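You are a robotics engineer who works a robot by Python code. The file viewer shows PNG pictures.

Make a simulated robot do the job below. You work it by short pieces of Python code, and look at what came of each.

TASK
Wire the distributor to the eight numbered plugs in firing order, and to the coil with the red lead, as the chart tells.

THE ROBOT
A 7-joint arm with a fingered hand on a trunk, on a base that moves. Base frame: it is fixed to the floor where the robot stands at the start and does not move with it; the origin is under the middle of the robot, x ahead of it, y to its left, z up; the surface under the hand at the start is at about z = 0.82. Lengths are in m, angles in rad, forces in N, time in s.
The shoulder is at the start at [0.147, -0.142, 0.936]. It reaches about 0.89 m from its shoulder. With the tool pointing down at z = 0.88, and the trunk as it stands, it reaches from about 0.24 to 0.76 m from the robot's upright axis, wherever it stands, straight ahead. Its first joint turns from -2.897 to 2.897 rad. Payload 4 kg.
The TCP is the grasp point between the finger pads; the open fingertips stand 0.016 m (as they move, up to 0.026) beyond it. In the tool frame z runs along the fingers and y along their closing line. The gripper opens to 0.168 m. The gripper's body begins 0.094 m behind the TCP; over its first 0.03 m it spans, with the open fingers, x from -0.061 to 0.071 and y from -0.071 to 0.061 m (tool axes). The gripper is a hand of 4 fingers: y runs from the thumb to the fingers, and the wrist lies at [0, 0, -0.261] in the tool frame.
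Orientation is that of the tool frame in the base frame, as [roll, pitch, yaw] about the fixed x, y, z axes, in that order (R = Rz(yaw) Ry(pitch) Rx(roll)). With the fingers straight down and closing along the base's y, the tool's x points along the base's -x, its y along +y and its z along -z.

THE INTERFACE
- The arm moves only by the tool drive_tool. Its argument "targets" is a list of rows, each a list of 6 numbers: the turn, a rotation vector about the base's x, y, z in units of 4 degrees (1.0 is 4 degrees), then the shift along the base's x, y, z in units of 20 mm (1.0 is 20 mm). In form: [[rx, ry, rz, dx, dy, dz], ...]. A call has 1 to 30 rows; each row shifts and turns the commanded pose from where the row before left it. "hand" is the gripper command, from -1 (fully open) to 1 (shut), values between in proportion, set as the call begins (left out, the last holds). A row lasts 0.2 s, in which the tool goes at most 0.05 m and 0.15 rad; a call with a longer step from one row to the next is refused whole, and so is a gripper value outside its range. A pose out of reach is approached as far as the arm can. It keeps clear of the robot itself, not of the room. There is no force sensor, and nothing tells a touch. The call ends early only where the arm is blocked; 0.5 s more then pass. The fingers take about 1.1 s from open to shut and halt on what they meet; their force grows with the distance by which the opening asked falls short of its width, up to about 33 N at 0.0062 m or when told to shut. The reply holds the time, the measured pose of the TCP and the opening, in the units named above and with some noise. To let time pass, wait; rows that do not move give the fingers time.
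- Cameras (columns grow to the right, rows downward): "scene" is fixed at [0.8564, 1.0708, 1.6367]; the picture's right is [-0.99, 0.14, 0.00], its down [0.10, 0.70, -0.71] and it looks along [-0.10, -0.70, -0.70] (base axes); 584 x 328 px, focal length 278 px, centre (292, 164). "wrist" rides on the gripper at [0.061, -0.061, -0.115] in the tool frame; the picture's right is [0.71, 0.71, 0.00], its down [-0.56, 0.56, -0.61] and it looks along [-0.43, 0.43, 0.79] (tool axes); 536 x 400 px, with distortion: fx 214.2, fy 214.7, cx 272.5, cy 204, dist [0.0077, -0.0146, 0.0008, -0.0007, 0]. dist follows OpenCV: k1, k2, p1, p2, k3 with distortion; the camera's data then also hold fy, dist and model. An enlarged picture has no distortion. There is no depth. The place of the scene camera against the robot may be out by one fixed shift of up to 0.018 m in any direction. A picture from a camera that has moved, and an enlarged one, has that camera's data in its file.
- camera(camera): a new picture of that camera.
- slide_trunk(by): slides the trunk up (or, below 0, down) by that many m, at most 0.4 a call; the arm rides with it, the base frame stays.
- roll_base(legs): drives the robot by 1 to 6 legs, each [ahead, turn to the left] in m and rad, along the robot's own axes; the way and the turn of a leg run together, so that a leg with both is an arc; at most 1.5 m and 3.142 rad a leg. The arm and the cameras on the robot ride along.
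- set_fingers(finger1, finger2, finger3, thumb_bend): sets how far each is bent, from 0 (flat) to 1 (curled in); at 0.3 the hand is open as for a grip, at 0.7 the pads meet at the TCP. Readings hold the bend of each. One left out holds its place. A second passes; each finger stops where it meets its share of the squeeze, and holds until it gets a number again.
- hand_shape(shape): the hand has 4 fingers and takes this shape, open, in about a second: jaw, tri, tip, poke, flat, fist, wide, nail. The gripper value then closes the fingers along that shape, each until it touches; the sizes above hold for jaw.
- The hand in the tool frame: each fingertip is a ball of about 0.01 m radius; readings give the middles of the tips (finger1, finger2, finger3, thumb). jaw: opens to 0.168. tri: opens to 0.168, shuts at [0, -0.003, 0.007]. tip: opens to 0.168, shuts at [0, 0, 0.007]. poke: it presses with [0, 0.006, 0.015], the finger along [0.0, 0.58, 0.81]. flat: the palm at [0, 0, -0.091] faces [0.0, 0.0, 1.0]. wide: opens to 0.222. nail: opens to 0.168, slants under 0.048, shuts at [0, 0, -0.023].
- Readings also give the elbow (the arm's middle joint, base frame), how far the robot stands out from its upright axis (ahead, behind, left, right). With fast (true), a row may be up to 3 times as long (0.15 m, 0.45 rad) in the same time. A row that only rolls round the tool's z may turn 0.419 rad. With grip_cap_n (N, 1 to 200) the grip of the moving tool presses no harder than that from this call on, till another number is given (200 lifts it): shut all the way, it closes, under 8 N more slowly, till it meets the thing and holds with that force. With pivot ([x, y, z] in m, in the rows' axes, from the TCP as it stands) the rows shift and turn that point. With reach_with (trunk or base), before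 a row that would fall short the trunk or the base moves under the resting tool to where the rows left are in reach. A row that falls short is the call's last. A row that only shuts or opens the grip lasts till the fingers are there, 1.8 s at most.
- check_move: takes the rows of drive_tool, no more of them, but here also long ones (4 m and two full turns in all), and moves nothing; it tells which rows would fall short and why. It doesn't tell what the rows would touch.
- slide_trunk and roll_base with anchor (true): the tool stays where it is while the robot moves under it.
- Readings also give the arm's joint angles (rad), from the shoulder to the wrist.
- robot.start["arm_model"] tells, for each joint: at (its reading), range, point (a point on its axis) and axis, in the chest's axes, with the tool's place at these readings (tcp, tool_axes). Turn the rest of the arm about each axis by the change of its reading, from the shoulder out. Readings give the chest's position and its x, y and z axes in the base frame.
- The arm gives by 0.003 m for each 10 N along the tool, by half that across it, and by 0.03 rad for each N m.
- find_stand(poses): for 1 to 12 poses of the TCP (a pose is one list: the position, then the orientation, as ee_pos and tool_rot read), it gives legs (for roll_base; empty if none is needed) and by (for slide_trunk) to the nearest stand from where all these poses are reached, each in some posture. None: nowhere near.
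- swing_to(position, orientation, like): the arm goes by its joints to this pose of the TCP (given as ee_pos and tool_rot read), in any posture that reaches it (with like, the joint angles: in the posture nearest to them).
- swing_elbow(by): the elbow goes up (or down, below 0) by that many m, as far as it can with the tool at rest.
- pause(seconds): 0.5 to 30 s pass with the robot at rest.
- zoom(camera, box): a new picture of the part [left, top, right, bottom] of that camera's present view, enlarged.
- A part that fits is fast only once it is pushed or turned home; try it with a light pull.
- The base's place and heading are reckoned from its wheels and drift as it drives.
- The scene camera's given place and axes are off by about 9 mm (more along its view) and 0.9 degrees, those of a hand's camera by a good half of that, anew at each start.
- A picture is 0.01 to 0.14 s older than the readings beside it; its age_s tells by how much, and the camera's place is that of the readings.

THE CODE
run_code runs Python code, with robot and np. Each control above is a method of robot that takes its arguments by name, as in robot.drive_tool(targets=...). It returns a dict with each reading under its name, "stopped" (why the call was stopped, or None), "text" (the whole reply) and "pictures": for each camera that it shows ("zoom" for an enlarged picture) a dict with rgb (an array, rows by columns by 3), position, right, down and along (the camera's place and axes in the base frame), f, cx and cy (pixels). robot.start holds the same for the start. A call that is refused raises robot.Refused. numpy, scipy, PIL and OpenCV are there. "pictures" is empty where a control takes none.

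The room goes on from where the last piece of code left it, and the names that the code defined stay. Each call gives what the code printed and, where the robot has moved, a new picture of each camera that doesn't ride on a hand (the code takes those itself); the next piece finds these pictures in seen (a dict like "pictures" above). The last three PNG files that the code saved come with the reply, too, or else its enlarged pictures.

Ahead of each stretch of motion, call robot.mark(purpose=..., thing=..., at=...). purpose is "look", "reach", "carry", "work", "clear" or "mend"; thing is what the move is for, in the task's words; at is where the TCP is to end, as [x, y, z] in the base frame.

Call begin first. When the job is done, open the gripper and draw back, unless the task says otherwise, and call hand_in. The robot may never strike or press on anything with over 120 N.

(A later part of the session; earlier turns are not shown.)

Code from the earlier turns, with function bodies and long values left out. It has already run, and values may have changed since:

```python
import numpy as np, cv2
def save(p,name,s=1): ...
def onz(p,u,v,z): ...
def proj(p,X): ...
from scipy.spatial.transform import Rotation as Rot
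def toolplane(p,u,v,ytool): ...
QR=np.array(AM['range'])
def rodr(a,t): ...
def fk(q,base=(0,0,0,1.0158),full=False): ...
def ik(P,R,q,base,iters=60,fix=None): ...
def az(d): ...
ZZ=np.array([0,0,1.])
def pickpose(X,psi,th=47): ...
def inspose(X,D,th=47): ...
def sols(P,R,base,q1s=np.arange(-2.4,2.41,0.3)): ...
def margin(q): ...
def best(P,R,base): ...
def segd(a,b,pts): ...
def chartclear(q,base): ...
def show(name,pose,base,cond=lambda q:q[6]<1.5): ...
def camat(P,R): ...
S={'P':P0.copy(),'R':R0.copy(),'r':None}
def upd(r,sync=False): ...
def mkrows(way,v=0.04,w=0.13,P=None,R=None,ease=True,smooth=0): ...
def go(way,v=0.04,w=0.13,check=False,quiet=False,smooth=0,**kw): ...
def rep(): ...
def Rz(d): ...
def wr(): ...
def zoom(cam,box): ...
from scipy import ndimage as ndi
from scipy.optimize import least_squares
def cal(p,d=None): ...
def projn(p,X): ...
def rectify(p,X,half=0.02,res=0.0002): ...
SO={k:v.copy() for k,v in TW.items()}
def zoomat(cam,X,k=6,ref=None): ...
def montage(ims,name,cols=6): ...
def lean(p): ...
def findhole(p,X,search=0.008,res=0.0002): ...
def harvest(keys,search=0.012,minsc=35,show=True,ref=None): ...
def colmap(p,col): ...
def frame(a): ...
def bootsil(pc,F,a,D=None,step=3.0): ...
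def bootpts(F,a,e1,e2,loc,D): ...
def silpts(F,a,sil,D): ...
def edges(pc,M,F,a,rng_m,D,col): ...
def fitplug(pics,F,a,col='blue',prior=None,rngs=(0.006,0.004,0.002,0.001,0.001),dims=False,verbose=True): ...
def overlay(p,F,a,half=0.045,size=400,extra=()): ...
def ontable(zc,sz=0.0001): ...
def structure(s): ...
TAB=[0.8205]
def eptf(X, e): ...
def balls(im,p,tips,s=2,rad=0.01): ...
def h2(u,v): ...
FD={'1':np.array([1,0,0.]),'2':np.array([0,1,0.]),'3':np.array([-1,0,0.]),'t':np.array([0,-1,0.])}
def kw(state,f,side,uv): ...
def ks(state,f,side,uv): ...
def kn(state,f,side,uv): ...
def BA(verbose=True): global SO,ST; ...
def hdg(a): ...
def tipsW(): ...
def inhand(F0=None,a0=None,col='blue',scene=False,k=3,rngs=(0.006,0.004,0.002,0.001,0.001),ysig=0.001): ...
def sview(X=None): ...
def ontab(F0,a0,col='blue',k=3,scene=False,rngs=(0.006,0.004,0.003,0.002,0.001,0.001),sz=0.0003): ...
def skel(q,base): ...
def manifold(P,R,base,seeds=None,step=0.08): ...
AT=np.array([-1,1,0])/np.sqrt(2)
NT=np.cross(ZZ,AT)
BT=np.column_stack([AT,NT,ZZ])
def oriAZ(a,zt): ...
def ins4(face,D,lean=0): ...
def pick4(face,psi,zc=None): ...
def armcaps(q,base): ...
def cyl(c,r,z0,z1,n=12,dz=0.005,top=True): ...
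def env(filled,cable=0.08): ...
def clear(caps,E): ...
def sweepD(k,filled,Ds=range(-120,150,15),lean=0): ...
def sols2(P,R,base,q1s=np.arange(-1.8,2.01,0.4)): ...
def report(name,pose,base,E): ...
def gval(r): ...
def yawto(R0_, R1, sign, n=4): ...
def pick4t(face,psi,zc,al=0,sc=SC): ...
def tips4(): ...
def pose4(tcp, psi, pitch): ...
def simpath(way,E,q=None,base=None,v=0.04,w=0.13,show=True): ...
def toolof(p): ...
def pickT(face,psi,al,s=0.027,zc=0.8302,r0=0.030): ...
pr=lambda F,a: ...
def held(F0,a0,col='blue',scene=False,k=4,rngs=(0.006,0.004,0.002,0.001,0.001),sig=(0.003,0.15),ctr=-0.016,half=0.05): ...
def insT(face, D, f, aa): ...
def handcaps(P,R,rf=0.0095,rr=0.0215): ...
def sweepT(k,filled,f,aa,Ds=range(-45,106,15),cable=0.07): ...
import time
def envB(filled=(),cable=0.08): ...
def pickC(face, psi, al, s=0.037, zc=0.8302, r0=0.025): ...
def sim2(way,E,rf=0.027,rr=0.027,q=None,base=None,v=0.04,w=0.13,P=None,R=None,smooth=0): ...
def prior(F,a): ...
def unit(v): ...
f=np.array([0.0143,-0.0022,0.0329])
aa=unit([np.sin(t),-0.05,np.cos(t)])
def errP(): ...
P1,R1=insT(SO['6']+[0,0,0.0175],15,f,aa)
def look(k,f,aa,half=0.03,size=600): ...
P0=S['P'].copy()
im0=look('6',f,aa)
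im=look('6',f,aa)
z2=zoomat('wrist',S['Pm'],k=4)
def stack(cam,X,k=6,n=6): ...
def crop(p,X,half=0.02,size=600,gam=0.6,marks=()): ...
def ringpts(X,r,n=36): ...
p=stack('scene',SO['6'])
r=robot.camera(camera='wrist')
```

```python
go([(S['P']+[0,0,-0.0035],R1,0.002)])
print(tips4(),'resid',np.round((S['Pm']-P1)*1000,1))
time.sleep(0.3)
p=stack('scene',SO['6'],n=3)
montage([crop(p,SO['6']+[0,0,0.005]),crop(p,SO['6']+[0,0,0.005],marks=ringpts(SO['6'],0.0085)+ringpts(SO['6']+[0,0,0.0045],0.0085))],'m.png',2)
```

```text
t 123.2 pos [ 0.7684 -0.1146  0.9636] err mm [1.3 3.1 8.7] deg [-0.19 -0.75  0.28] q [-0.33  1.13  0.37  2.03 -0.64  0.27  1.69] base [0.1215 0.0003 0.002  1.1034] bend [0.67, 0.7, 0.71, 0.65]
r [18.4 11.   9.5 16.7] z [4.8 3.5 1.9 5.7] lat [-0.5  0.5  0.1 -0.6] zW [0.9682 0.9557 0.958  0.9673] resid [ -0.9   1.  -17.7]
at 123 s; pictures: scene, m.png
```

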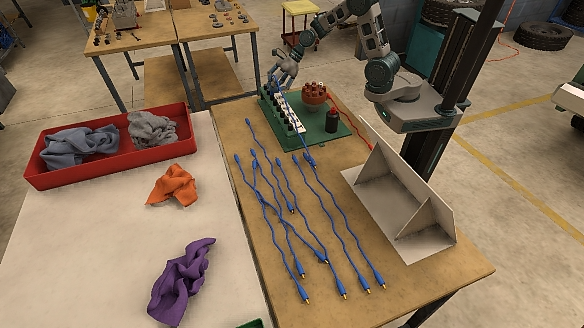

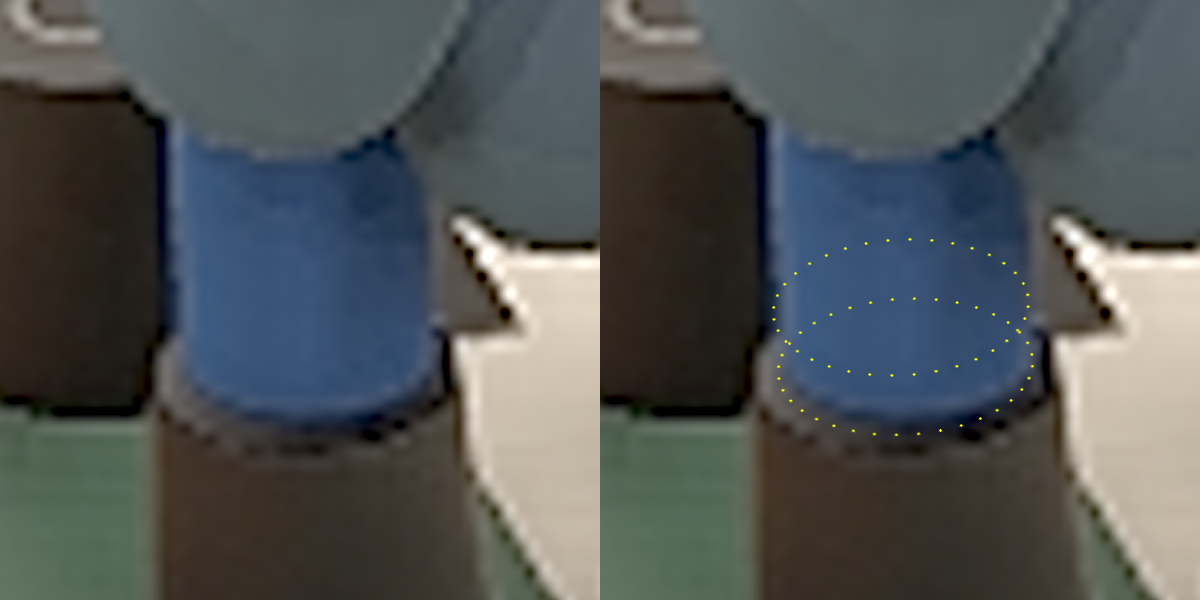

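```python
go([(S['P']+[0,0,-0.003],R1,0.002)])
print(tips4(),'resid',np.round((S['Pm']-P1)*1000,1))
time.sleep(0.3)
p=stack('scene',SO['6'],n=3)
montage([crop(p,SO['6']+[0,0,0.005]),crop(p,SO['6']+[0,0,0.005],marks=ringpts(SO['6'],0.0085))],'m.png',2)
```

```text
t 123.7 pos [ 0.7689 -0.1155  0.9621] err mm [ 1.8  2.2 10.2] deg [-0.26 -0.75  0.26] q [-0.32  1.12  0.38  2.03 -0.64  0.27  1.69] base [0.1215 0.0003 0.002  1.1035] bend [0.67, 0.7, 0.71, 0.65]
r [18.4 11.   9.5 16.7] z [4.8 3.5 1.9 5.7] lat [-0.5  0.5  0.1 -0.6] zW [0.9667 0.9542 0.9565 0.9658] resid [ -0.4   0.1 -19.2]
at 124 s; pictures: scene, m.png
```

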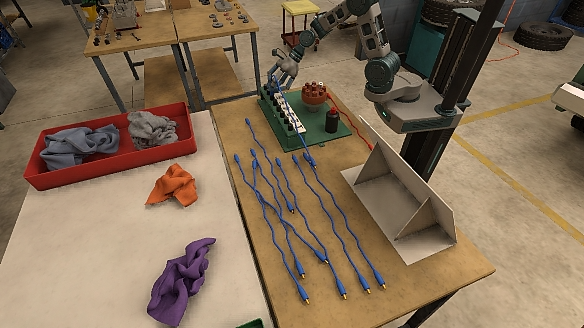

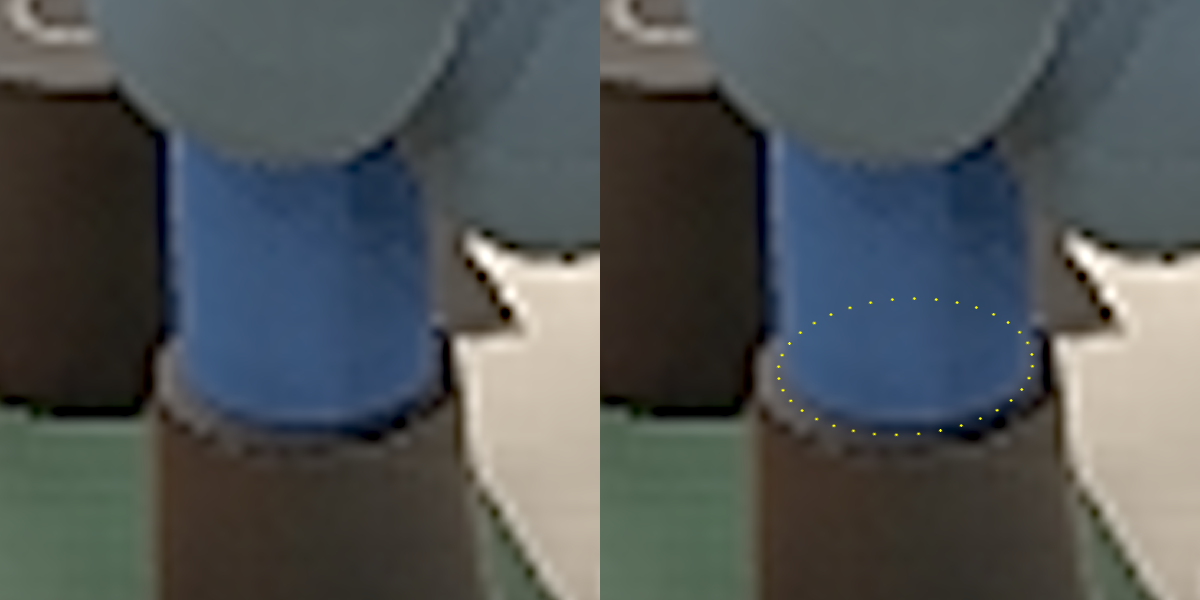

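```python
go([(S['P']+[0,0,0.0105],R1,0.004)])
print(tips4(),'resid',np.round((S['Pm']-P1)*1000,1))
time.sleep(0.3)
p=stack('scene',SO['6'],n=3)
montage([crop(p,SO['6']+[0,0,0.005],marks=ringpts(SO['6'],0.0085)),cv2.resize(zoom('scene',[240,70,420,250])['rgb'],None,fx=1.8,fy=1.8)[:600,:600] if False else crop(zoomat('scene',np.array([0.68,0.25,0.83]),k=3),np.array([0.68,0.25,0.83]),half=0.2,gam=1)],'m.png',2)
```

```text
t 125.0 pos [ 0.7692 -0.1138  0.9638] err mm [2.1 3.9 1.4] deg [-0.15  0.07  0.1 ] q [-0.32  1.12  0.37  2.02 -0.63  0.29  1.71] base [0.1215 0.0003 0.002  1.1031] bend [0.67, 0.7, 0.71, 0.65]
r [18.4 12.2 11.4 18.1] z [4.8 2.7 3.  5.4] lat [-0.5  0.6 -0.4  0. ] zW [0.9682 0.956  0.9569 0.9686] resid [ -0.1   1.8 -17.5]
at 125 s; pictures: scene, m.png
```

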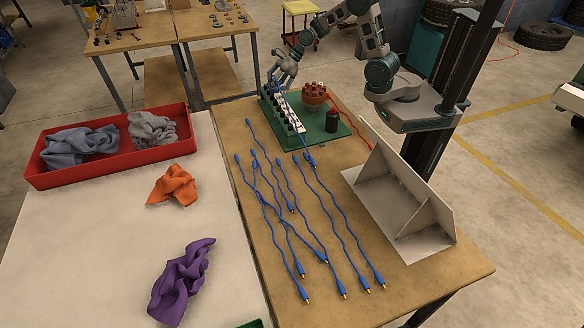

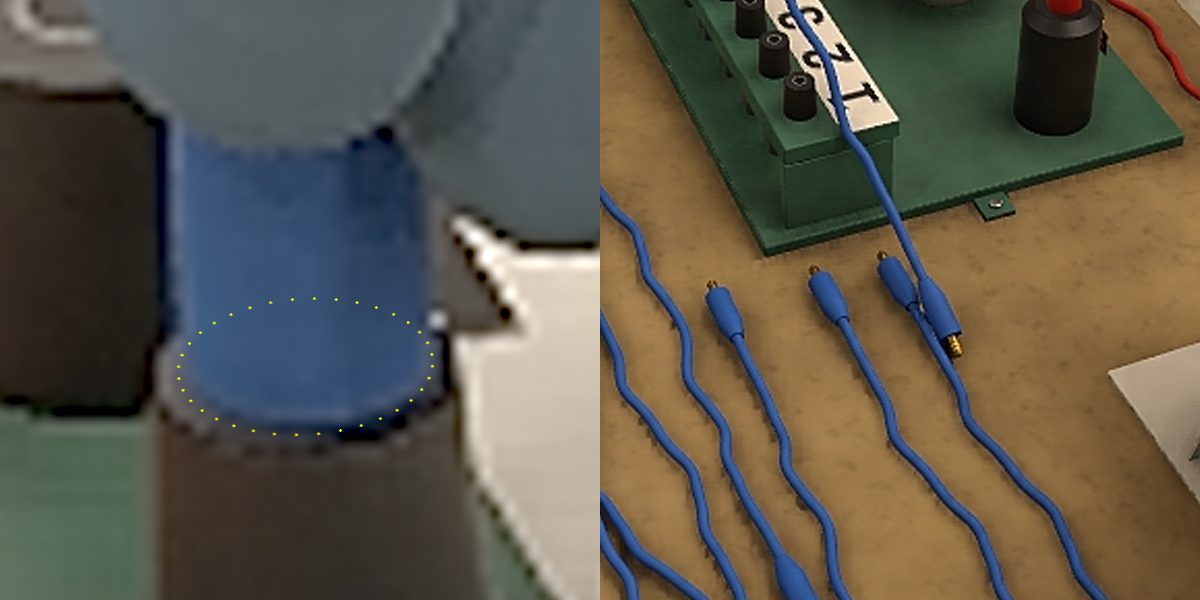

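```python
DONE={'6'}
ps=zoomat('scene',np.array([0.672,0.265,0.84]))
save(ps,'z.png',2)
def pintouch(z,sz=0.0005):
    return lambda F,a: np.array([((F+a*0.0125)[2]-0.003-z)/sz])
pc=cal(ps)
print(proj(pc,np.array([0.672,0.265,0.84])))
```

```text
[291.9869 164.0303]
at 125 s; pictures: z.png
```

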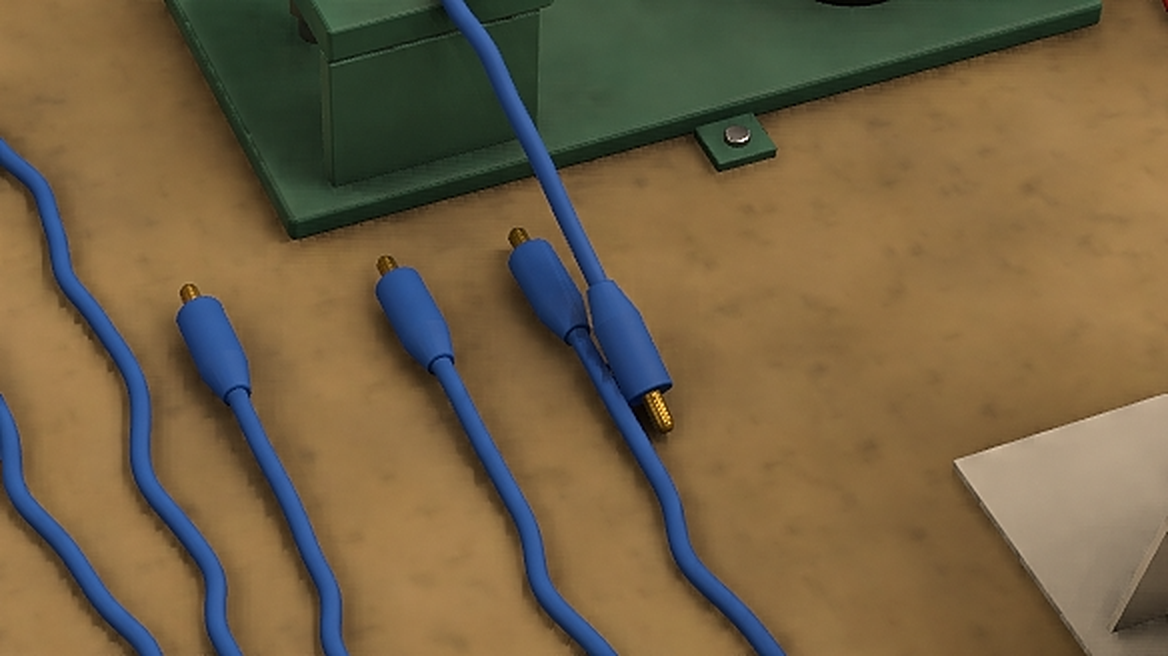

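```python
tip=onz(pc,663/2,424/2,TAB[0]+0.003); print(tip)
a0=az(105)*np.cos(np.radians(32))-ZZ*np.sin(np.radians(32)); F0=tip-0.0125*a0
F2,a2=fitplug([ps],F0,a0,'blue',lambda F,a: np.r_[pintouch(TAB[0])(F,a),(a-a0)/0.15],(0.004,0.002,0.001,0.001))
print(hdg(a2),np.degrees(np.arcsin(a2[2])))
FG=np.array([0.014,0,0.032])
def pickG(F,a,theta=44,f=FG,roll=0):
    # tool pose that has the plug (face F, axis a) at f in the hand, at theta to the fingers; hand above the plug
    a=unit(a); n=unit(-ZZ-a*(-ZZ@a)); n=Rot.from_rotvec(a*np.radians(roll)).apply(n); t=np.radians(theta)
    zt=a*np.cos(t)+n*np.sin(t); al=a*np.sin(t)-n*np.cos(t); R=oriAZ(al,zt)
    return np.array(F)-R@(BT@f),R
Pk,Rk=pickG(F2,a2); print(Pk,np.degrees(np.arccos(-Rk[2,2])))
EB=envB(DONE)
pre=Pk+[0,0,0.055]
P0=S['P'].copy(); R0=S['R'].copy(); ys=yawto(R0,Rk,-1,4)
way=[(P0-az(15)*0.045+[0,0,0.015],R0,0.018),(P0-az(15)*0.075+[0,0.02,0.06],ys[0],0.03),(np.array([0.68,0.08,1.03]),ys[2]),(pre+[0,-0.01,0.06],Rk),(pre,Rk,0.025)]
sim2(way,EB,0.03,0.03,smooth=1); sim2(way+[(Pk,Rk)],EB,0.03,0.03)
montage([overlay(ps,F2,a2)],'m.png',1)
```

```text
[0.6508 0.2973 0.8224]
F [0.6535 0.2853 0.8264] a [-0.2132  0.9205 -0.3273] n,res [(36, 0.09)] 
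103.0387797888693 -19.10672800159452
[0.6596 0.2591 0.8486] 26.893271998405474
rows 19 unreached 8 margin 0.00 skel 0.12 arm (0.08, 'fore', 'chart') hand (0.0057, 'tipt', 'P6', array([ 0.755, -0.121,  0.967])) q [-1.49  1.37  1.42  0.17  1.47  2.01  2.34]
rows 20 unreached 10 margin 0.00 skel 0.116 arm (0.076, 'upper', 'chart') hand (-0.0045, 'cam', 'plate', array([0.66 , 0.259, 0.849])) q [-1.42  1.3   1.58  0.03  1.47  2.01  2.34]
at 125 s; pictures: m.png
```

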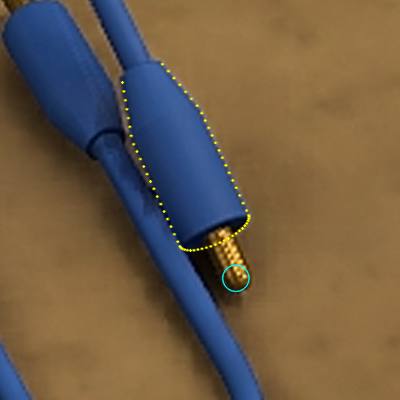

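```python
print(QR.T)
for th in (52,56,60):
    Pk,Rk=pickG(F2,a2,th,f=np.array([0.017,0,0.028]))
    print(th,clear(handcaps(Pk,Rk,0.03,0.03),EB))
for q in sols(Pk,Rk,S['base']): print(np.round(q,2),round(margin(q),2),skel(q,S['base']).min())
t=np.radians(42); aaG=np.array([np.sin(t),0,np.cos(t)])
for D in (15,35,60):
    print('D',D)
    for q in sols2(*insT(SO['d'],D,FG,aaG),S['base']): print(np.round(q,2),round(margin(q),2),clear(armcaps(q,S['base']),EB))
```

```text
[[-2.8623 -2.3562 -1.4661  0.0349 -1.4661 -2.0071 -3.002 ]
 [ 2.8623  2.3562  2.0595  2.5656  1.4661  2.0071  3.002 ]]
52 (0.011397568342864112, 'cam', 'plate')
56 (0.020948077573590858, 'cam', 'plate')
60 (0.030407987878695183, 'cam', 'plate')
[-1.8   1.77  1.18  0.74 -0.54  1.2  -2.04] 0.58 0.159
[-1.5   1.45  0.89  1.29 -0.33  0.97 -2.26] 0.75 0.164
[-1.2   1.11  0.73  1.6  -0.28  0.82 -2.29] 0.72 0.174
[-0.9   0.73  0.61  1.81 -0.25  0.71 -2.25] 0.75 0.179
[-0.6   0.32  0.55  1.93 -0.24  0.64 -2.15] 0.64 0.179
[-0.3  -0.12  0.54  1.94 -0.23  0.61 -2.03] 0.62 0.179
[-0.   -0.54  0.59  1.85 -0.22  0.63 -1.9 ] 0.72 0.179
[ 0.3  -0.93  0.69  1.66 -0.23  0.7  -1.79] 0.9 0.179
[ 0.6  -1.28  0.84  1.38 -0.25  0.82 -1.71] 1.08 0.179
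[ 0.9  -1.58  1.06  0.96 -0.32  1.01 -1.62] 0.77 0.179
D 15
[-1.    2.19  0.25  2.13 -0.84  0.47  1.42] 0.16 (0.17837980556182617, 'link1', 'chart')
[-0.6   1.91  0.05  2.41 -0.86  0.49  1.29] 0.15 (0.1383210517920231, 'link1', 'coil')
[ 1.4  -1.55 -0.11  2.49 -0.07  0.03  2.28] 0.07 (0.19807989526329323, 'j6', 'tW')
[ 1.8  -1.9   0.12  2.23 -0.11  0.06  2.25] 0.33 (0.19785811323922348, 'j6', 'tW')
D 35
[-1.    2.21  0.5   1.78 -1.07  0.74  1.35] 0.15 (0.17837980556182617, 'link1', 'chart')
[-0.6   1.89  0.28  2.11 -1.01  0.73  1.16] 0.45 (0.1383210517920231, 'link1', 'coil')
[-0.2   1.52  0.06  2.41 -0.96  0.7   1.06] 0.15 (0.11781363657208244, 'link1', 'coil')
[ 1.4  -1.18  0.01  2.39 -0.52  0.16  1.77] 0.17 (0.1933369677472523, 'j6', 'tW')
[ 1.8  -1.62  0.23  2.11 -0.51  0.21  1.83] 0.45 (0.19372823515251308, 'j6', 'tW')
D 60
[-0.6   1.81  0.6   1.64 -1.32  1.01  1.24] 0.14 (0.1383210517920231, 'link1', 'coil')
[-0.2   1.4   0.34  2.04 -1.11  0.95  0.99] 0.35 (0.11781363657208244, 'link1', 'coil')
[ 0.2   0.89  0.16  2.3  -1.01  0.84  0.96] 0.26 (0.1301905657146489, 'link1', 'cap')
[ 0.6   0.26  0.07  2.4  -0.95  0.68  1.08] 0.17 (0.14509782745133631, 'link1', 'cap')
[ 1.   -0.41  0.13  2.32 -0.89  0.54  1.26] 0.25 (0.19326948757482365, 'link1', 'cap')
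[ 1.4  -0.99  0.28  2.08 -0.85  0.48  1.43] 0.48 (0.19450665829364921, 'j6', 'tg')
[ 1.8  -1.46  0.49  1.75 -0.87  0.53  1.57] 0.6 (0.1951526311561863, 'j6', 'tg')
at 125 s; pictures: none, as the robot has not moved
```

```python
BT0=BT.copy()
def setdiag(k):
    global BT,AT,NT,DG
    DG=k; BT=Rz(90*k)@BT0; AT=BT[:,0].copy(); NT=BT[:,1].copy()
setdiag(2)
Pk,Rk=pickG(F2,a2,48); print(Pk,np.degrees(np.arccos(-Rk[2,2])))
pre=Pk+[0,0.005,0.055]
P0=S['P'].copy(); R0=S['R'].copy(); ys=yawto(R0,Rk,+1,4)
way=[(P0-az(15)*0.045+[0,0,0.015],R0,0.018),(P0-az(15)*0.075+[0,0.02,0.06],ys[0],0.03),(np.array([0.68,0.1,1.03]),ys[2]),(pre+[0,-0.01,0.06],Rk),(pre,Rk,0.025)]
sim2(way,EB,0.03,0.03,smooth=1); qk=sim2(way+[(Pk,Rk)],EB,0.03,0.03)
for D in (15,35,50,65):
    Ph,Rh=insT(SO['d']+[0,0,0.03],D,FG,aaG); ys=yawto(Rk,Rh,+1,4)
    w2=[(Pk+[0,0,0.05],Rk),(np.array([0.65,0.2,1.02]),ys[0]),(np.array([0.63,0.05,1.07]),ys[2]),(Ph+[0,0,0.03],Rh),(Ph,Rh),(Ph-[0,0,0.03],Rh)]
    print('D',D); sim2(w2,EB,0.018,0.011,q=qk,P=Pk,R=Rk)
```

```text
[0.6592 0.2606 0.8504] 22.893271998405478
rows 17 unreached 0 margin 0.44 skel 0.19 arm (0.118, 'link1', 'coil') hand (0.0058, 'tipt', 'P6', array([ 0.755, -0.121,  0.967])) q [-0.71  0.66  0.5   1.86 -0.56  0.77  1.01]
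rows 18 unreached 0 margin 0.42 skel 0.186 arm (0.112, 'j6', 't1') hand (0.0052, 'tipt', 'P6', array([ 0.759, -0.12 ,  0.965])) q [-0.71  0.67  0.63  1.88 -0.5   0.64  0.9 ]
D 15
rows 18 unreached 0 margin 0.00 skel 0.187 arm (0.118, 'link1', 'coil') hand (0.0103, 'tipt', 'tC', array([ 0.605, -0.078,  0.99 ])) q [-0.37  1.72 -0.09  2.57 -0.86  0.5  -1.9 ]
D 35
rows 21 unreached 0 margin 0.00 skel 0.187 arm (0.118, 'link1', 'coil') hand (0.0111, 'tip1', 'td', array([ 0.606, -0.081,  0.99 ])) q [ 0.05  1.23 -0.07  2.57 -0.94  0.66 -2.08]
D 50
rows 22 unreached 0 margin 0.05 skel 0.187 arm (0.118, 'link1', 'coil') hand (0.0105, 'tip1', 'tC', array([ 0.608, -0.083,  0.99 ])) q [ 0.44  0.56 -0.03  2.52 -0.94  0.66 -2.07]
D 65
rows 24 unreached 0 margin 0.18 skel 0.188 arm (0.118, 'link1', 'coil') hand (0.0095, 'tip1', 'tC', array([ 0.611, -0.085,  0.99 ])) q [ 0.41  0.54  0.15  2.31 -1.01  0.81 -2.16]
at 125 s; pictures: none, as the robot has not moved
```

```python
def go(way,v=0.04,w=0.13,check=False,quiet=False,smooth=0,lead=0,tail=0,**kw):
    rows,pp,rr=mkrows(way,v,w,smooth=smooth); rows=[[0.0]*6]*lead+rows+[[0.0]*6]*tail
    if check:
        print(len(rows),robot.check_move(targets=rows[:30])['text']); return
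    for i in range(0,len(rows),30):
        r=robot.drive_tool(targets=rows[i:i+30],**kw); upd(r)
        if r['stopped']:
            print('STOPPED',r['text']); upd(r,True); return r
    S['P']=pp[-1].copy(); S['R']=rr[-1].as_matrix()
    if not quiet: rep()
    return r
robot.mark(purpose='clear',thing='first blue lead at plug 6',at=list(map(float,way[0][0])))
go(way[:1],lead=2,hand=gval(0.031))
print(tips4())
montage([sview(),crop(zoomat('scene',np.array([0.72,0.05,0.92]),k=3),np.array([0.72,0.05,0.92]),half=0.25,gam=1,size=400)],'m.png',2)
```

```text
t 127.3 pos [ 0.7266 -0.1277  0.9784] err mm [3.  1.7 1. ] deg [-0.19 -0.05  0.01] q [-0.29  1.22  0.25  2.13 -0.7   0.35  1.63] base [0.1215 0.0003 0.002  1.1032] bend [0.6, 0.6, 0.6, 0.6]
r [31.6 30.8 30.1 29.8] z [6.9 6.6 7.3 6.3] lat [-0.1 -0.8 -0.3  0.2] zW [0.9867 0.9579 0.9602 0.9884]
at 127 s; pictures: scene, m.png
```

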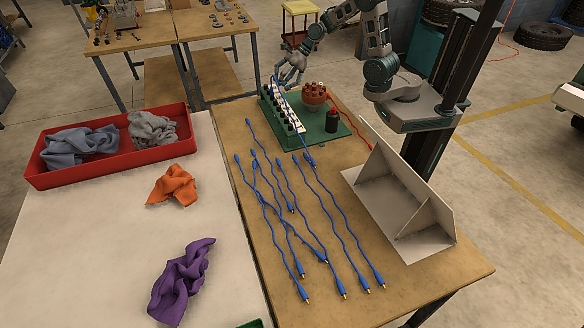

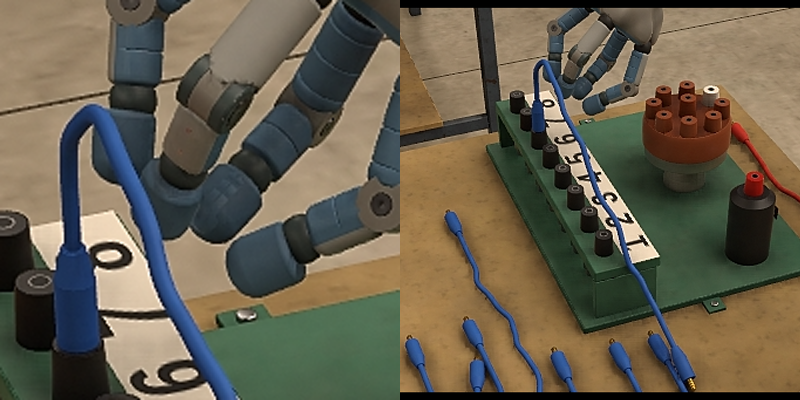

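```python
robot.mark(purpose='reach',thing='first blue lead, other plug',at=list(map(float,Pk)))
go(way[1:],smooth=1)
def fit2(F0,a0,col='blue',k=4,sp=0.004,sa=0.2,scene=True,rngs=(0.005,0.003,0.002,0.001,0.001),extra=None):
    pics=[zoomat('wrist',F0-0.012*a0,k=k)]+([zoomat('scene',F0)] if scene else [])
    F,a=fitplug(pics,F0,a0,col,lambda F,a: np.r_[(F-F0)/sp,(a-a0)/sa,extra(F,a) if extra else []],rngs)
    print('heading %.1f slope %.1f'%(hdg(a),-np.degrees(np.arcsin(a[2]))))
    return F,a,[overlay(p,F,a) for p in pics]
F2b,a2b,ov=fit2(F2,a2)
montage(ov,'m.png',2); save(wr(),'w.png',1.5)
```

```text
t 131.3 pos [0.6613 0.2682 0.9067] err mm [2.1 2.6 1.3] deg [-0.08 -0.05 -0.08] q [-0.72  0.68  0.52  1.82 -0.57  0.79  1.02] base [0.1215 0.0003 0.002  1.1034] bend [0.6, 0.6, 0.6, 0.6]
F [0.6535 0.2881 0.8277] a [-0.2569  0.8585 -0.4438] n,res [(78, 0.03), (36, 0.14)] 
heading 106.7 slope 26.3
at 131 s; pictures: scene, m.png, w.png
```

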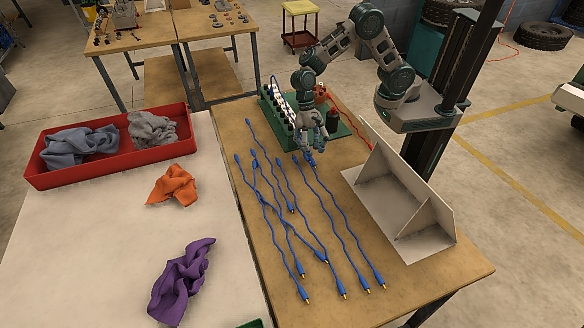

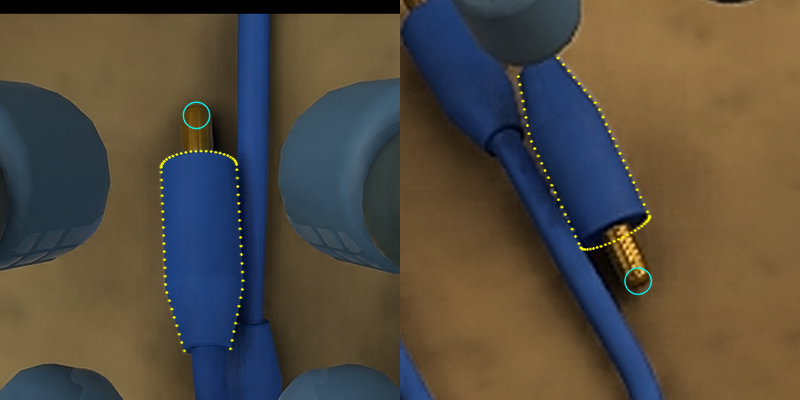

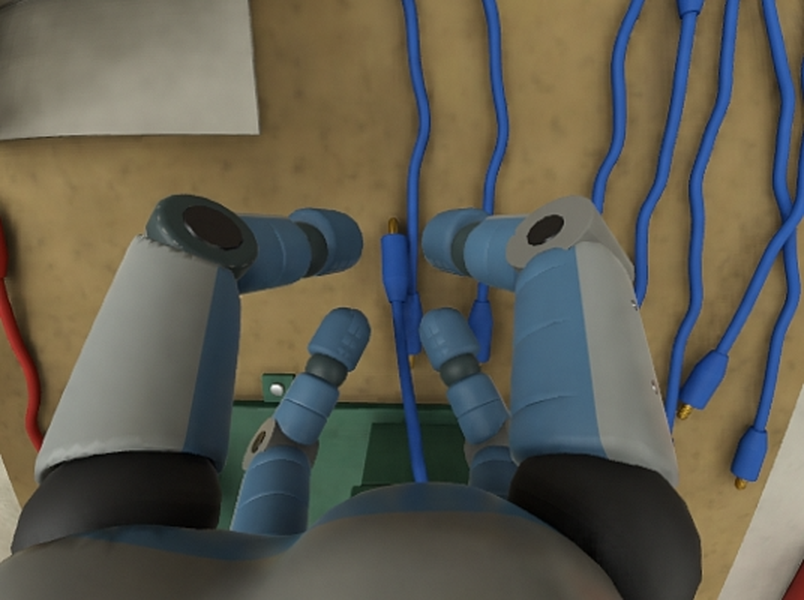

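```python
F2,a2=F2b,a2b
FB,aB,ovB=fit2(np.array([0.685,0.218,0.8277]),az(280),extra=lambda F,a: ontable(0.8277,0.0004)(F,a))
def plugdist(X,F,a):
    s=np.clip((F-X)@a,0,0.1); Rr=np.interp(s,[0,0.028,0.0431,0.0432,0.1],[0.0085,0.0085,0.00475,0.0035,0.0035]); return np.linalg.norm(X-(F-s*a))-Rr
def tipsat(P,R,r): return {k:P+R@(d*r+ZZ*0.0065) for k,d in FD.items()}
for roll in (0,12,-12,20,-20):
    Pk,Rk=pickG(F2,a2,47,f=np.array([0.0155,0,0.0305]),roll=roll)
    print(roll,[(r,{k:(round(X[2],4),round(plugdist(X,FB,aB)-0.01,4)) for k,X in tipsat(Pk,Rk,r).items() if k in '23'}) for r in (0.03,0.018)])
montage(ovB,'m.png',2)
```

```text
F [0.6811 0.215  0.8285] a [ 0.2032 -0.9791 -0.0007] n,res [(47, 0.08), (54, 0.28)] 
heading 281.7 slope 0.0
0 [(0.03, {'2': (np.float64(0.8402), np.float64(0.001)), '3': (np.float64(0.8402), np.float64(0.0147))}), (0.018, {'2': (np.float64(0.8426), np.float64(0.001)), '3': (np.float64(0.8426), np.float64(0.0111))})]
12 [(0.03, {'2': (np.float64(0.8364), np.float64(-0.0034)), '3': (np.float64(0.8443), np.float64(0.018))}), (0.018, {'2': (np.float64(0.8403), np.float64(-0.0014)), '3': (np.float64(0.845), np.float64(0.014))})]
-12 [(0.03, {'2': (np.float64(0.8443), np.float64(0.0051)), '3': (np.float64(0.8364), np.float64(0.011))}), (0.018, {'2': (np.float64(0.845), np.float64(0.0034)), '3': (np.float64(0.8403), np.float64(0.009))})]
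20 [(0.03, {'2': (np.float64(0.8341), np.float64(-0.0064)), '3': (np.float64(0.8471), np.float64(0.02))}), (0.018, {'2': (np.float64(0.8388), np.float64(-0.0044)), '3': (np.float64(0.8466), np.float64(0.0149))})]
-20 [(0.03, {'2': (np.float64(0.8471), np.float64(0.0077)), '3': (np.float64(0.8341), np.float64(0.0083))}), (0.018, {'2': (np.float64(0.8466), np.float64(0.0049)), '3': (np.float64(0.8388), np.float64(0.0074))})]
at 131 s; pictures: m.png
```

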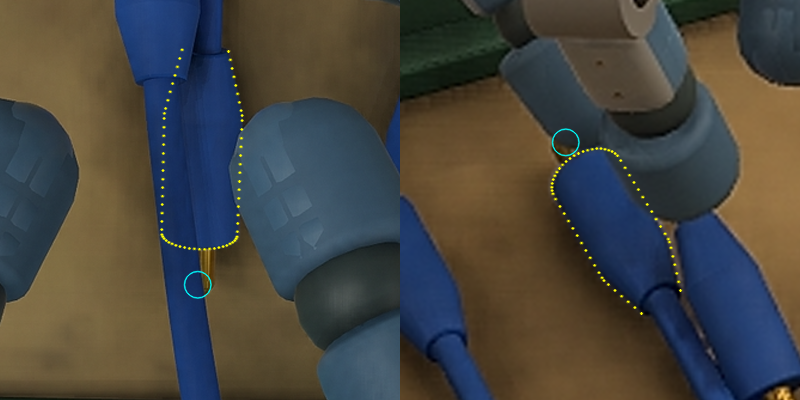

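```python
BIAS=np.array([0.0021,0.0024,0.0022])
f=np.array([0.0155,0,0.0305]); t=np.radians(47); aa=np.array([np.sin(t),0,np.cos(t)])
Pk,Rk=pickG(F2,a2,47,f=f,roll=-10)
print(clear(handcaps(Pk,Rk,0.03,0.03),EB))
go([(Pk-BIAS+[0,0.002,0.022],Rk,0.018),(Pk-BIAS,Rk,0.009)])
print('resid',np.round((S['Pm']-Pk)*1000,1))
f1,aa1,ov=held(f,aa,scene=True,half=0.04)
montage(ov,'m.png',2)
```

```text
(0.033127104287371686, 'prox3', 'plate')
t 132.9 pos [0.6581 0.264  0.853 ] err mm [1.8 1.5 2.9] deg [-0.23  0.05  0.19] q [-0.8   0.69  0.55  1.98 -0.36  0.52  0.69] base [0.1215 0.0003 0.002  1.1034] bend [0.6, 0.6, 0.6, 0.6]
resid [-0.3 -0.9  0.7]
F [0.6535 0.289  0.8314] a [-0.2376  0.8033 -0.5461] n,res [(111, 0.04), (22, 1.04)] 
held: face (along,side,out) mm [17.6  1.5 29.1] skew -0.9 theta 40.5 r [31.6 30.8 30.1 30.8] z [6.9 6.6 7.3 5.8] lat [-0.1 -0.8 -0.3 -0.3] zW [0.856  0.8439 0.837  0.85  ]
at 133 s; pictures: scene, m.png
```

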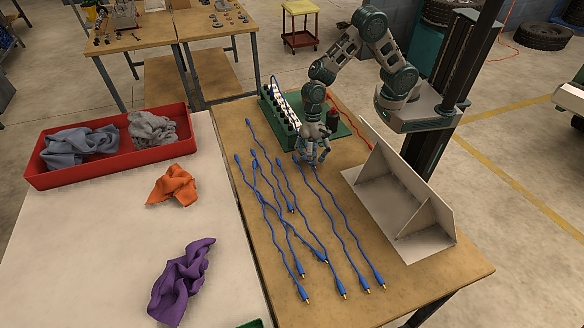

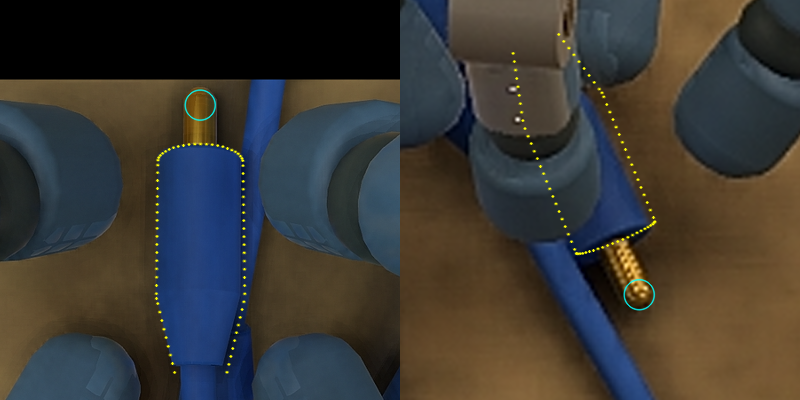

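```python
r=robot.drive_tool(targets=[[0]*6]*5,hand=1.0,grip_cap_n=15); upd(r); print(tips4())
f1,aa1,ov1=held(f,aa,half=0.04)
robot.mark(purpose='carry',thing='first blue lead, to the cap tower for cylinder 6',at=list(map(float,SO['d']+[0,0,0.03])))
go([(S['P']+[0,-0.003,0.015],Rk,0.008),(S['P']+[0,-0.02,0.06],Rk,0.016)])
f1,aa1,ov=held(f1,aa1,scene=True,half=0.04)
montage(ov1+ov,'m.png',3)
```

```text
r [15.7 15.1 17.3 16.3] z [5.4 6.6 7.3 5.8] lat [ 0.  -0.3  0.6 -0.1] zW [0.8526 0.8452 0.8406 0.8488]
F [0.6507 0.2914 0.8283] a [-0.2561  0.8214 -0.5095] n,res [(57, 0.02)] 
held: face (along,side,out) mm [19.5 -0.7 32.5] skew -1.1 theta 43.0 r [15.7 15.1 17.3 16.3] z [5.4 6.6 7.3 5.8] lat [ 0.  -0.3  0.6 -0.1] zW [0.8526 0.8452 0.8406 0.8488]
t 136.8 pos [0.6586 0.2437 0.9125] err mm [2.3 1.2 2.4] deg [-0.22 -0.08  0.21] q [-0.76  0.71  0.38  1.98 -0.41  0.68  0.72] base [0.1215 0.0003 0.002  1.1034] bend [0.67, 0.67, 0.67, 0.66]
F [0.6518 0.2707 0.8879] a [-0.2296  0.7721 -0.5926] n,res [(46, 0.17), (34, 0.28)] 
held: face (along,side,out) mm [18.5 -0.5 32.5] skew -1.5 theta 37.2 r [15.7 15.1 17.2 16.3] z [5.4 6.6 6.1 5.8] lat [ 0.  -0.3  0.5 -0.1] zW [0.9121 0.9049 0.9015 0.9083]
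at 137 s; pictures: scene, m.png
```

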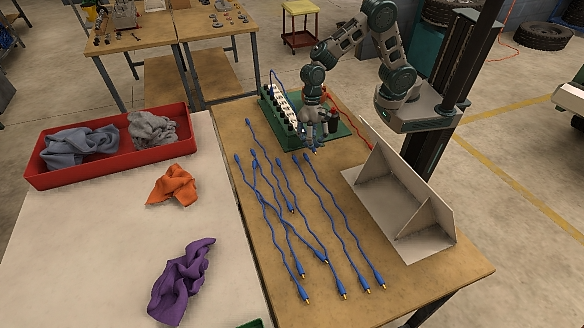

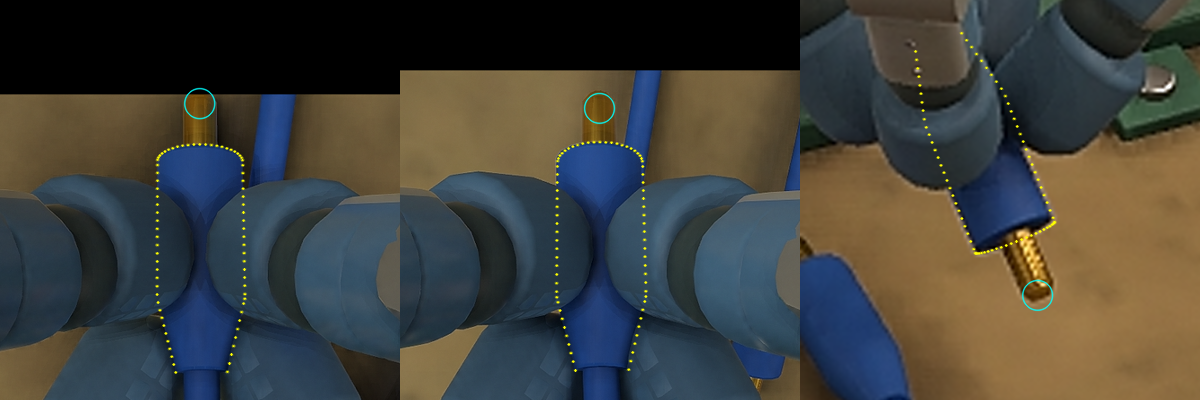

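```python
f=np.array([0.0185,-0.0005,0.0325]); t=np.radians(39); aa=unit([np.sin(t),-0.02,np.cos(t)])
D=50
Ph,Rh=insT(SO['d']+[0,0,0.0235],D,f,aa); ys=yawto(S['R'],Rh,+1,4)
way=[(np.array([0.635,0.19,0.99]),ys[0],0.03),(np.array([0.615,0.08,1.04]),ys[1]),(np.array([0.61,-0.03,1.05]),ys[2]),(Ph-BIAS+[0,0,0.025],Rh),(Ph-BIAS,Rh,0.012)]
sim2(way,EB,0.017,0.016,smooth=1)
go(way,check=True,smooth=1)
```

```text
rows 18 unreached 0 margin 0.14 skel 0.181 arm (0.118, 'link1', 'coil') hand (0.0318, 'tip1', 'tC', array([ 0.61 , -0.082,  1.015])) q [ 0.28  0.78 -0.08  2.42 -1.    0.79 -1.94]
20 every row is in reach
fingertips at the last pose, as now bent (base frame): [[0.6, -0.076, 1.006], [0.612, -0.064, 1.018], [0.629, -0.078, 1.02], [0.616, -0.091, 1.005]]
at 137 s; pictures: scene
```

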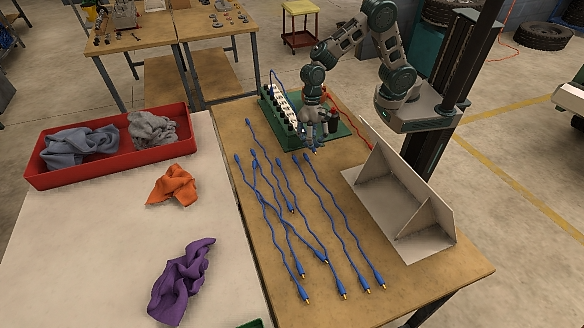

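```python
go(way,smooth=1)
time.sleep(0.2)
def held2(f0,a0,k,col='blue',sig=(0.003,0.12),rngs=(0.004,0.003,0.002,0.001,0.001),scene=True,zk=4,half=0.035):
    B0=S['Rm']@BT; pics=[zoomat('wrist',S['Pm']+B0@(f0+0.0*a0),k=zk)]
    Pm,Rm_=toolof(pics[0]); B=Rm_@BT; Fw=Pm+B@f0; aw=B@a0
    if scene: pics.append(zoomat('scene',Fw))
    F,a=fitplug(pics,Fw,aw,col,lambda F,a: np.r_[(B.T@(F-Pm)-f0)/sig[0],(B.T@a-a0)/sig[1]],rngs)
    f=B.T@(F-Pm); aa=B.T@a
    print('face',np.round(f*1000,1),'skew %.1f theta %.1f'%(np.degrees(np.arcsin(aa[1])),np.degrees(np.arctan2(aa[0],aa[2]))),'tip-hole',np.round((F+0.0155*a-SO[k])*1000,1),'lean',np.round(np.degrees(a[:2]),1),tips4()[:48])
    return f,aa,[overlay(p,F,a,half=half,size=600,extra=[SO[k]]) for p in pics]
f1,aa1,ov=held2(f,aa,'d')
montage(ov,'m.png',2); save(wr(),'w.png',1.5)
```

```text
t 141.1 pos [ 0.6114 -0.0805  1.0168] err mm [1.8 1.3 1.3] deg [ 0.04 -0.1  -0.23] q [ 0.22  0.85 -0.05  2.39 -1.    0.8  -1.94] base [0.1215 0.0003 0.002  1.105 ] bend [0.68, 0.67, 0.67, 0.66]
F [ 0.6158 -0.0756  0.9802] a [-0.0075  0.0825 -0.9966] n,res [(51, 0.09), (44, 0.26)] 
face [17.8 -0.3 32.8] skew 2.4 theta 35.8 tip-hole [0.2 0.4 7.5] lean [-0.4  4.7] r [14.  15.1 15.6 15.3] z [6.2 6.6 6.2 5. ] lat
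at 141 s; pictures: scene, m.png, w.png
```

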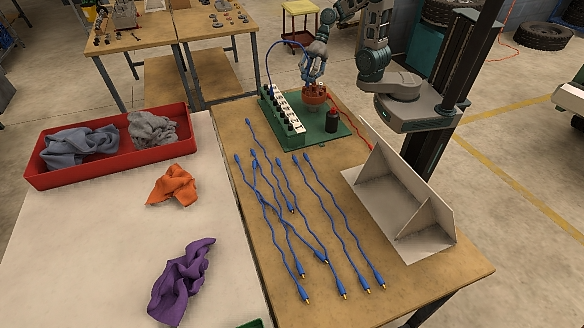

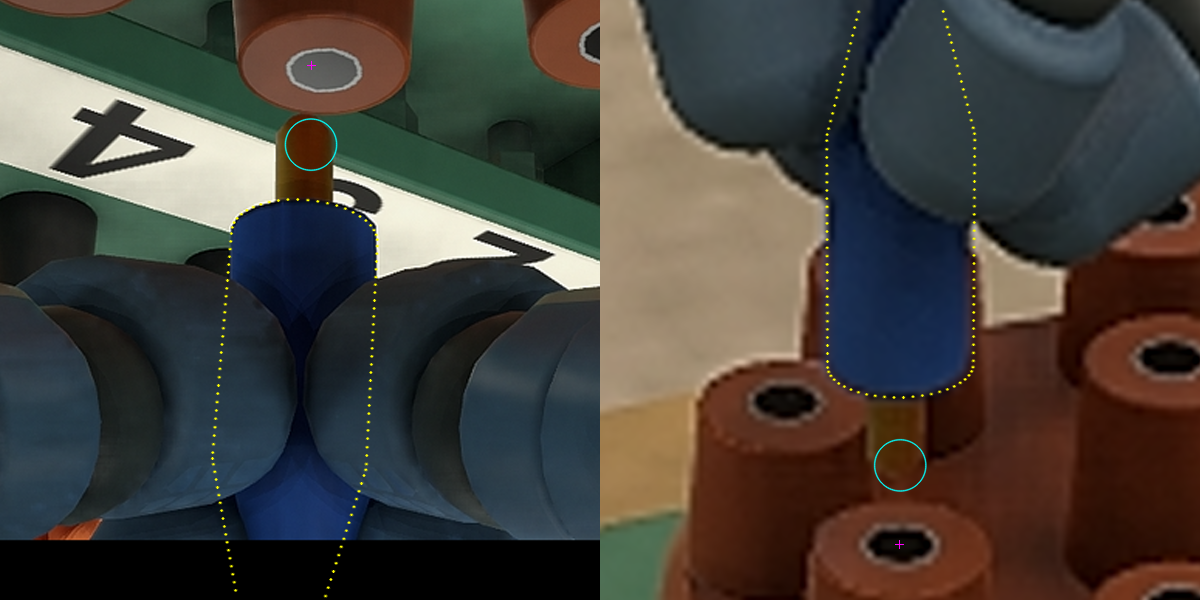

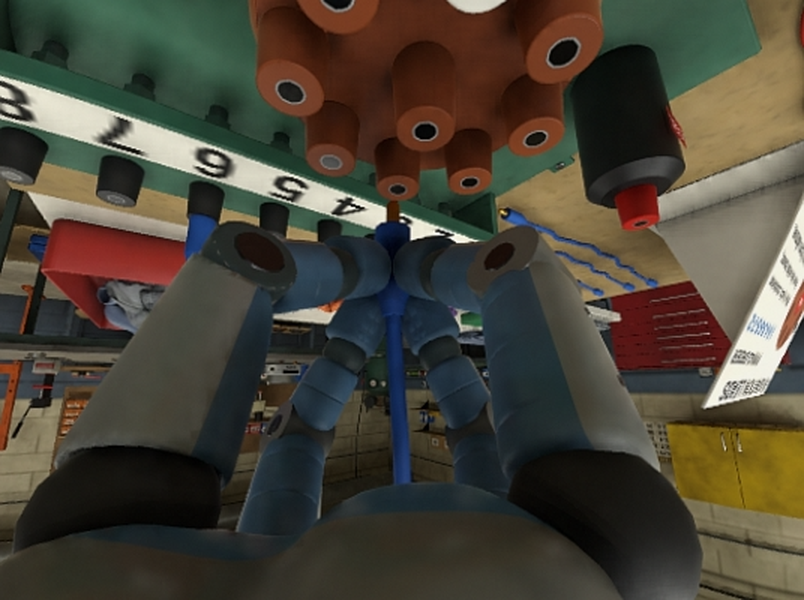

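```python
def fingercaps(P,R,infl=0.002):
    o=[]; T=np.array(S['r']['fingertips'])
    for t,d in zip(T,FD.values()):
        r=np.hypot(t[0],t[1]); kn=d*(0.047+(r-0.01)*0.72)+ZZ*-0.041; b=d*0.045+ZZ*-0.096; t2=d*(r+0.002)+ZZ*t[2]; m=t2+(kn-t2)*0.25
        o+=[(b,kn,0.012),(kn,m,0.0105),(m,t2,0.0115)]
    return [(P+R@a,P+R@b,r+infl) for a,b,r in o]
def hidden(C,X,caps):
    ts=np.linspace(0.004,0.12,40); u=C-X; u/=np.linalg.norm(u,axis=1)[:,None]; Q=X[:,None,:]+ts[None,:,None]*u[:,None,:]; h=np.zeros(len(X),bool)
    for a,b,r in caps:
        d=b-a; t=np.clip((Q-a)@d/(d@d),0,1); h|=(np.linalg.norm(Q-a-t[...,None]*d,axis=-1)<r).any(1)
    return h
def model(pc,F,a):
    v=unit(F-pc['position']); n=unit(np.cross(a,v)); m=np.cross(n,a); X=[];N=[];K=[]   # m: across the axis, away from the camera
    m*=np.sign(m@v); sg=np.sign(a@v)
    for s in np.r_[np.arange(-0.0115,-0.0025,0.001),np.arange(0.001,0.0425,0.001)]:
        r=0.003 if s<0 else np.interp(s,[0.028,0.0431],[0.0085,0.00475])
        for q in (1,-1): X.append(F-s*a+q*r*n); N.append(q*n); K.append(0 if s<0 else 1)
    for t in np.radians(np.arange(-60,61,7.5)):
        if abs(np.sin(t))*0.0085>0.0035 or sg>0: X.append(F+0.0085*(np.sin(t)*n-sg*np.cos(t)*m)); N.append(a); K.append(1)
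    e=unit(a-v*(a@v))
    for t in np.radians(np.arange(-45,46,15)): X.append(F+0.0125*a+0.003*(np.sin(t)*n+np.cos(t)*e)); N.append(np.sin(t)*n+np.cos(t)*e); K.append(2)
    return np.array(X),np.array(N),np.array(K)
def edges2(pc,M,F,a,rg,caps,usepin):
    X,N,K=model(pc,F,a); uv=projn(pc,X); n=projn(pc,X+N*1e-4)-uv; n/=np.linalg.norm(n,axis=1)[:,None]
    ppm=pc['f']/((F-pc['position'])@pc['along']); Rr=max(2.5,rg*ppm); ts=np.arange(-Rr-3,Rr+3.01,0.5)
    Q=uv[:,None,:]+ts[None,:,None]*n[:,None,:]
    V=ndi.map_coordinates(M,[Q[...,1],Q[...,0]],order=1,cval=np.nan)
    I=np.stack([ndi.map_coordinates(pc['rgb'][...,c].astype(np.float32),[Q[...,1],Q[...,0]],order=1,cval=np.nan) for c in range(3)],-1)
    hid=hidden(pc['position'],X,caps); keep=[];E=[]
    for i in np.where(~hid)[0]:
        if np.isnan(I[i]).any(): continue
        if K[i]==1:
            v=V[i]; c=[j for j in np.where((v[:-1]>0)&(v[1:]<=0))[0] if 5<=j<len(ts)-7 and np.all(v[j-4:j]>0) and np.all(v[j+1:j+5]<=0)]
            if not c: continue
            j=min(c,key=lambda j:abs(ts[j]))
        else:
            if not usepin: continue
            g=np.linalg.norm(I[i,4:]-I[i,:-4],axis=1); j=5+int(np.argmax(g[3:len(ts)-10]))
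            ins=I[i,j-4]
            if g[j-2]<22 or ins[0]<1.7*ins[2]: continue
        w=I[i,j-5:j+7]; dv=w[0]-w[-1]; al=np.clip((w-w[-1])@dv/(dv@dv+1e-6),0,1); t=ts[j-5]+0.5*(al.sum()-0.5)
        keep.append(i); E.append(uv[i]+t*n[i])
    keep=np.array(keep,int); return keep,np.array(E).reshape(-1,2),n[keep],ppm
def fitp(pcs,F,a,col,prior,caps,rngs=(0.005,0.003,0.002,0.0012,0.001)):
    Ms=[colmap(p,col) for p in pcs]; F=np.array(F,float); a=unit(a)
    for rg in rngs:
        dat=[edges2(pc,M,F,a,rg,caps,rg<0.0021) for pc,M in zip(pcs,Ms)]; _,e1,e2=frame(a)
        unp=lambda x:(F+x[:3],unit(a+x[3]*e1*30+x[4]*e2*30))
        def rr(x):
            f,aa=unp(x); return [((projn(pc,model(pc,f,aa)[0][k])-E)*n).sum(1)/ppm if len(k) else np.zeros(0) for pc,(k,E,n,ppm) in zip(pcs,dat)]
        def res(x):
            try: r=np.concatenate(rr(x))/(rg*0.25)
            except IndexError: r=np.full(sum(len(d[0]) for d in dat),5.)
            return np.r_[np.sign(r)*np.sqrt(np.log1p(r*r)),x/0.01,prior(*unp(x))]
        s=least_squares(res,np.zeros(5),x_scale=0.001,max_nfev=25); fin=rr(s.x); F,a=unp(s.x)
    return F,a,[(len(r),round(float(np.median(np.abs(r)))*1000,2) if len(r) else 9) for r in fin],dat
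def over2(pc,F,a,E,half=0.03,size=500,extra=(),ctr=-0.002):
    ppm=pc['f']/((F-pc['position'])@pc['along']); c=projn(pc,F+ctr*a); s=size/(2*half*ppm)
    A=np.array([[s,0,size/2-s*c[0]],[0,s,size/2-s*c[1]]]); im=cv2.warpAffine(pc['rgb'].astype(np.uint8),A,(size,size),flags=cv2.INTER_CUBIC)
    im=(255*(im/255.)**0.75).astype(np.uint8)
    for u in (projn(pc,model(pc,F,a)[0])-c)*s+size/2: cv2.circle(im,(int(round(u[0]*8)),int(round(u[1]*8))),6,(255,255,0),-1,cv2.LINE_AA,3)
    for X in extra:
        u=(projn(pc,np.array(X))-c)*s+size/2; cv2.circle(im,(int(round(u[0]*8)),int(round(u[1]*8))),9,(255,0,255),-1,cv2.LINE_AA,3)
    return im
def hover(f0,a0,k,col='blue',sig=(0.003,0.1),scene=True,tie=True,zk=4,rngs=(0.005,0.003,0.002,0.0012,0.001),size=500):
    B0=S['Rm']@BT; Fw=S['Pm']+B0@f0; pics=[zoomat('wrist',Fw,k=zk)]
    Pm,Rm_=toolof(pics[0]); B=Rm_@BT; Fw=Pm+B@f0
    if scene: pics.append(stack('scene',Fw,n=2))
    pcs=[cal(p) for p in pics]; caps=fingercaps(Pm,Rm_)
    if tie and k:
        for p,pc in zip(pics,pcs):
            if hidden(pc['position'],SO[k][None],caps)[0]: print(pc['kind'],'hole hidden'); continue
            uv,Y,sc,_=findhole(p,SO[k],search=0.004); d=uv-projn(pc,SO[k]); print(pc['kind'],'hole off',np.round((Y-SO[k])[:2]*1000,1),'sc %.0f'%sc,end='; ')
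            if sc>12: pc['cx']=pc['cx']+d[0]; pc['cy']=pc['cy']+d[1]
    F,a,info,dat=fitp(pcs,Fw,B@a0,col,lambda F,a: np.r_[(B.T@(F-Pm)-f0)/sig[0],(B.T@a-a0)/sig[1]],caps,rngs)
    f=B.T@(F-Pm); aa=B.T@a; S['F']=F; S['a']=a; S['Pp']=Pm; S['Rp']=Rm_
    print('\nface',np.round(f*1000,1),'skew %.1f theta %.1f'%(np.degrees(np.arcsin(aa[1])),np.degrees(np.arctan2(aa[0],aa[2]))),info,tips4()[:48])
    if k: print('tip-hole',np.round((F+0.0155*a-SO[k])*1000,1),'lean',np.round(np.degrees(a[:2]),1))
    return f,aa,[over2(pc,F,a,d[1],size=size,extra=[SO[k]+ZZ*z for z in (0,0.004,0.008)] if k else ()) for pc,d in zip(pcs,dat)]
f1,aa1,ov=hover(f,aa,'d',size=600)
montage(ov,'m.png',2)
```

```text
wrist hole off [-0.4  2. ] sc 33; scene hole off [-0.   0.2] sc 50; 
face [19.2 -1.8 32.1] skew -0.3 theta 39.4 [(50, 0.16), (69, 0.16)] r [14.  15.1 15.6 15.3] z [6.2 6.6 6.2 5. ] lat 
tip-hole [ 0.1 -3.   7.1] lean [-0.8  0.3]
at 141 s; pictures: m.png
```

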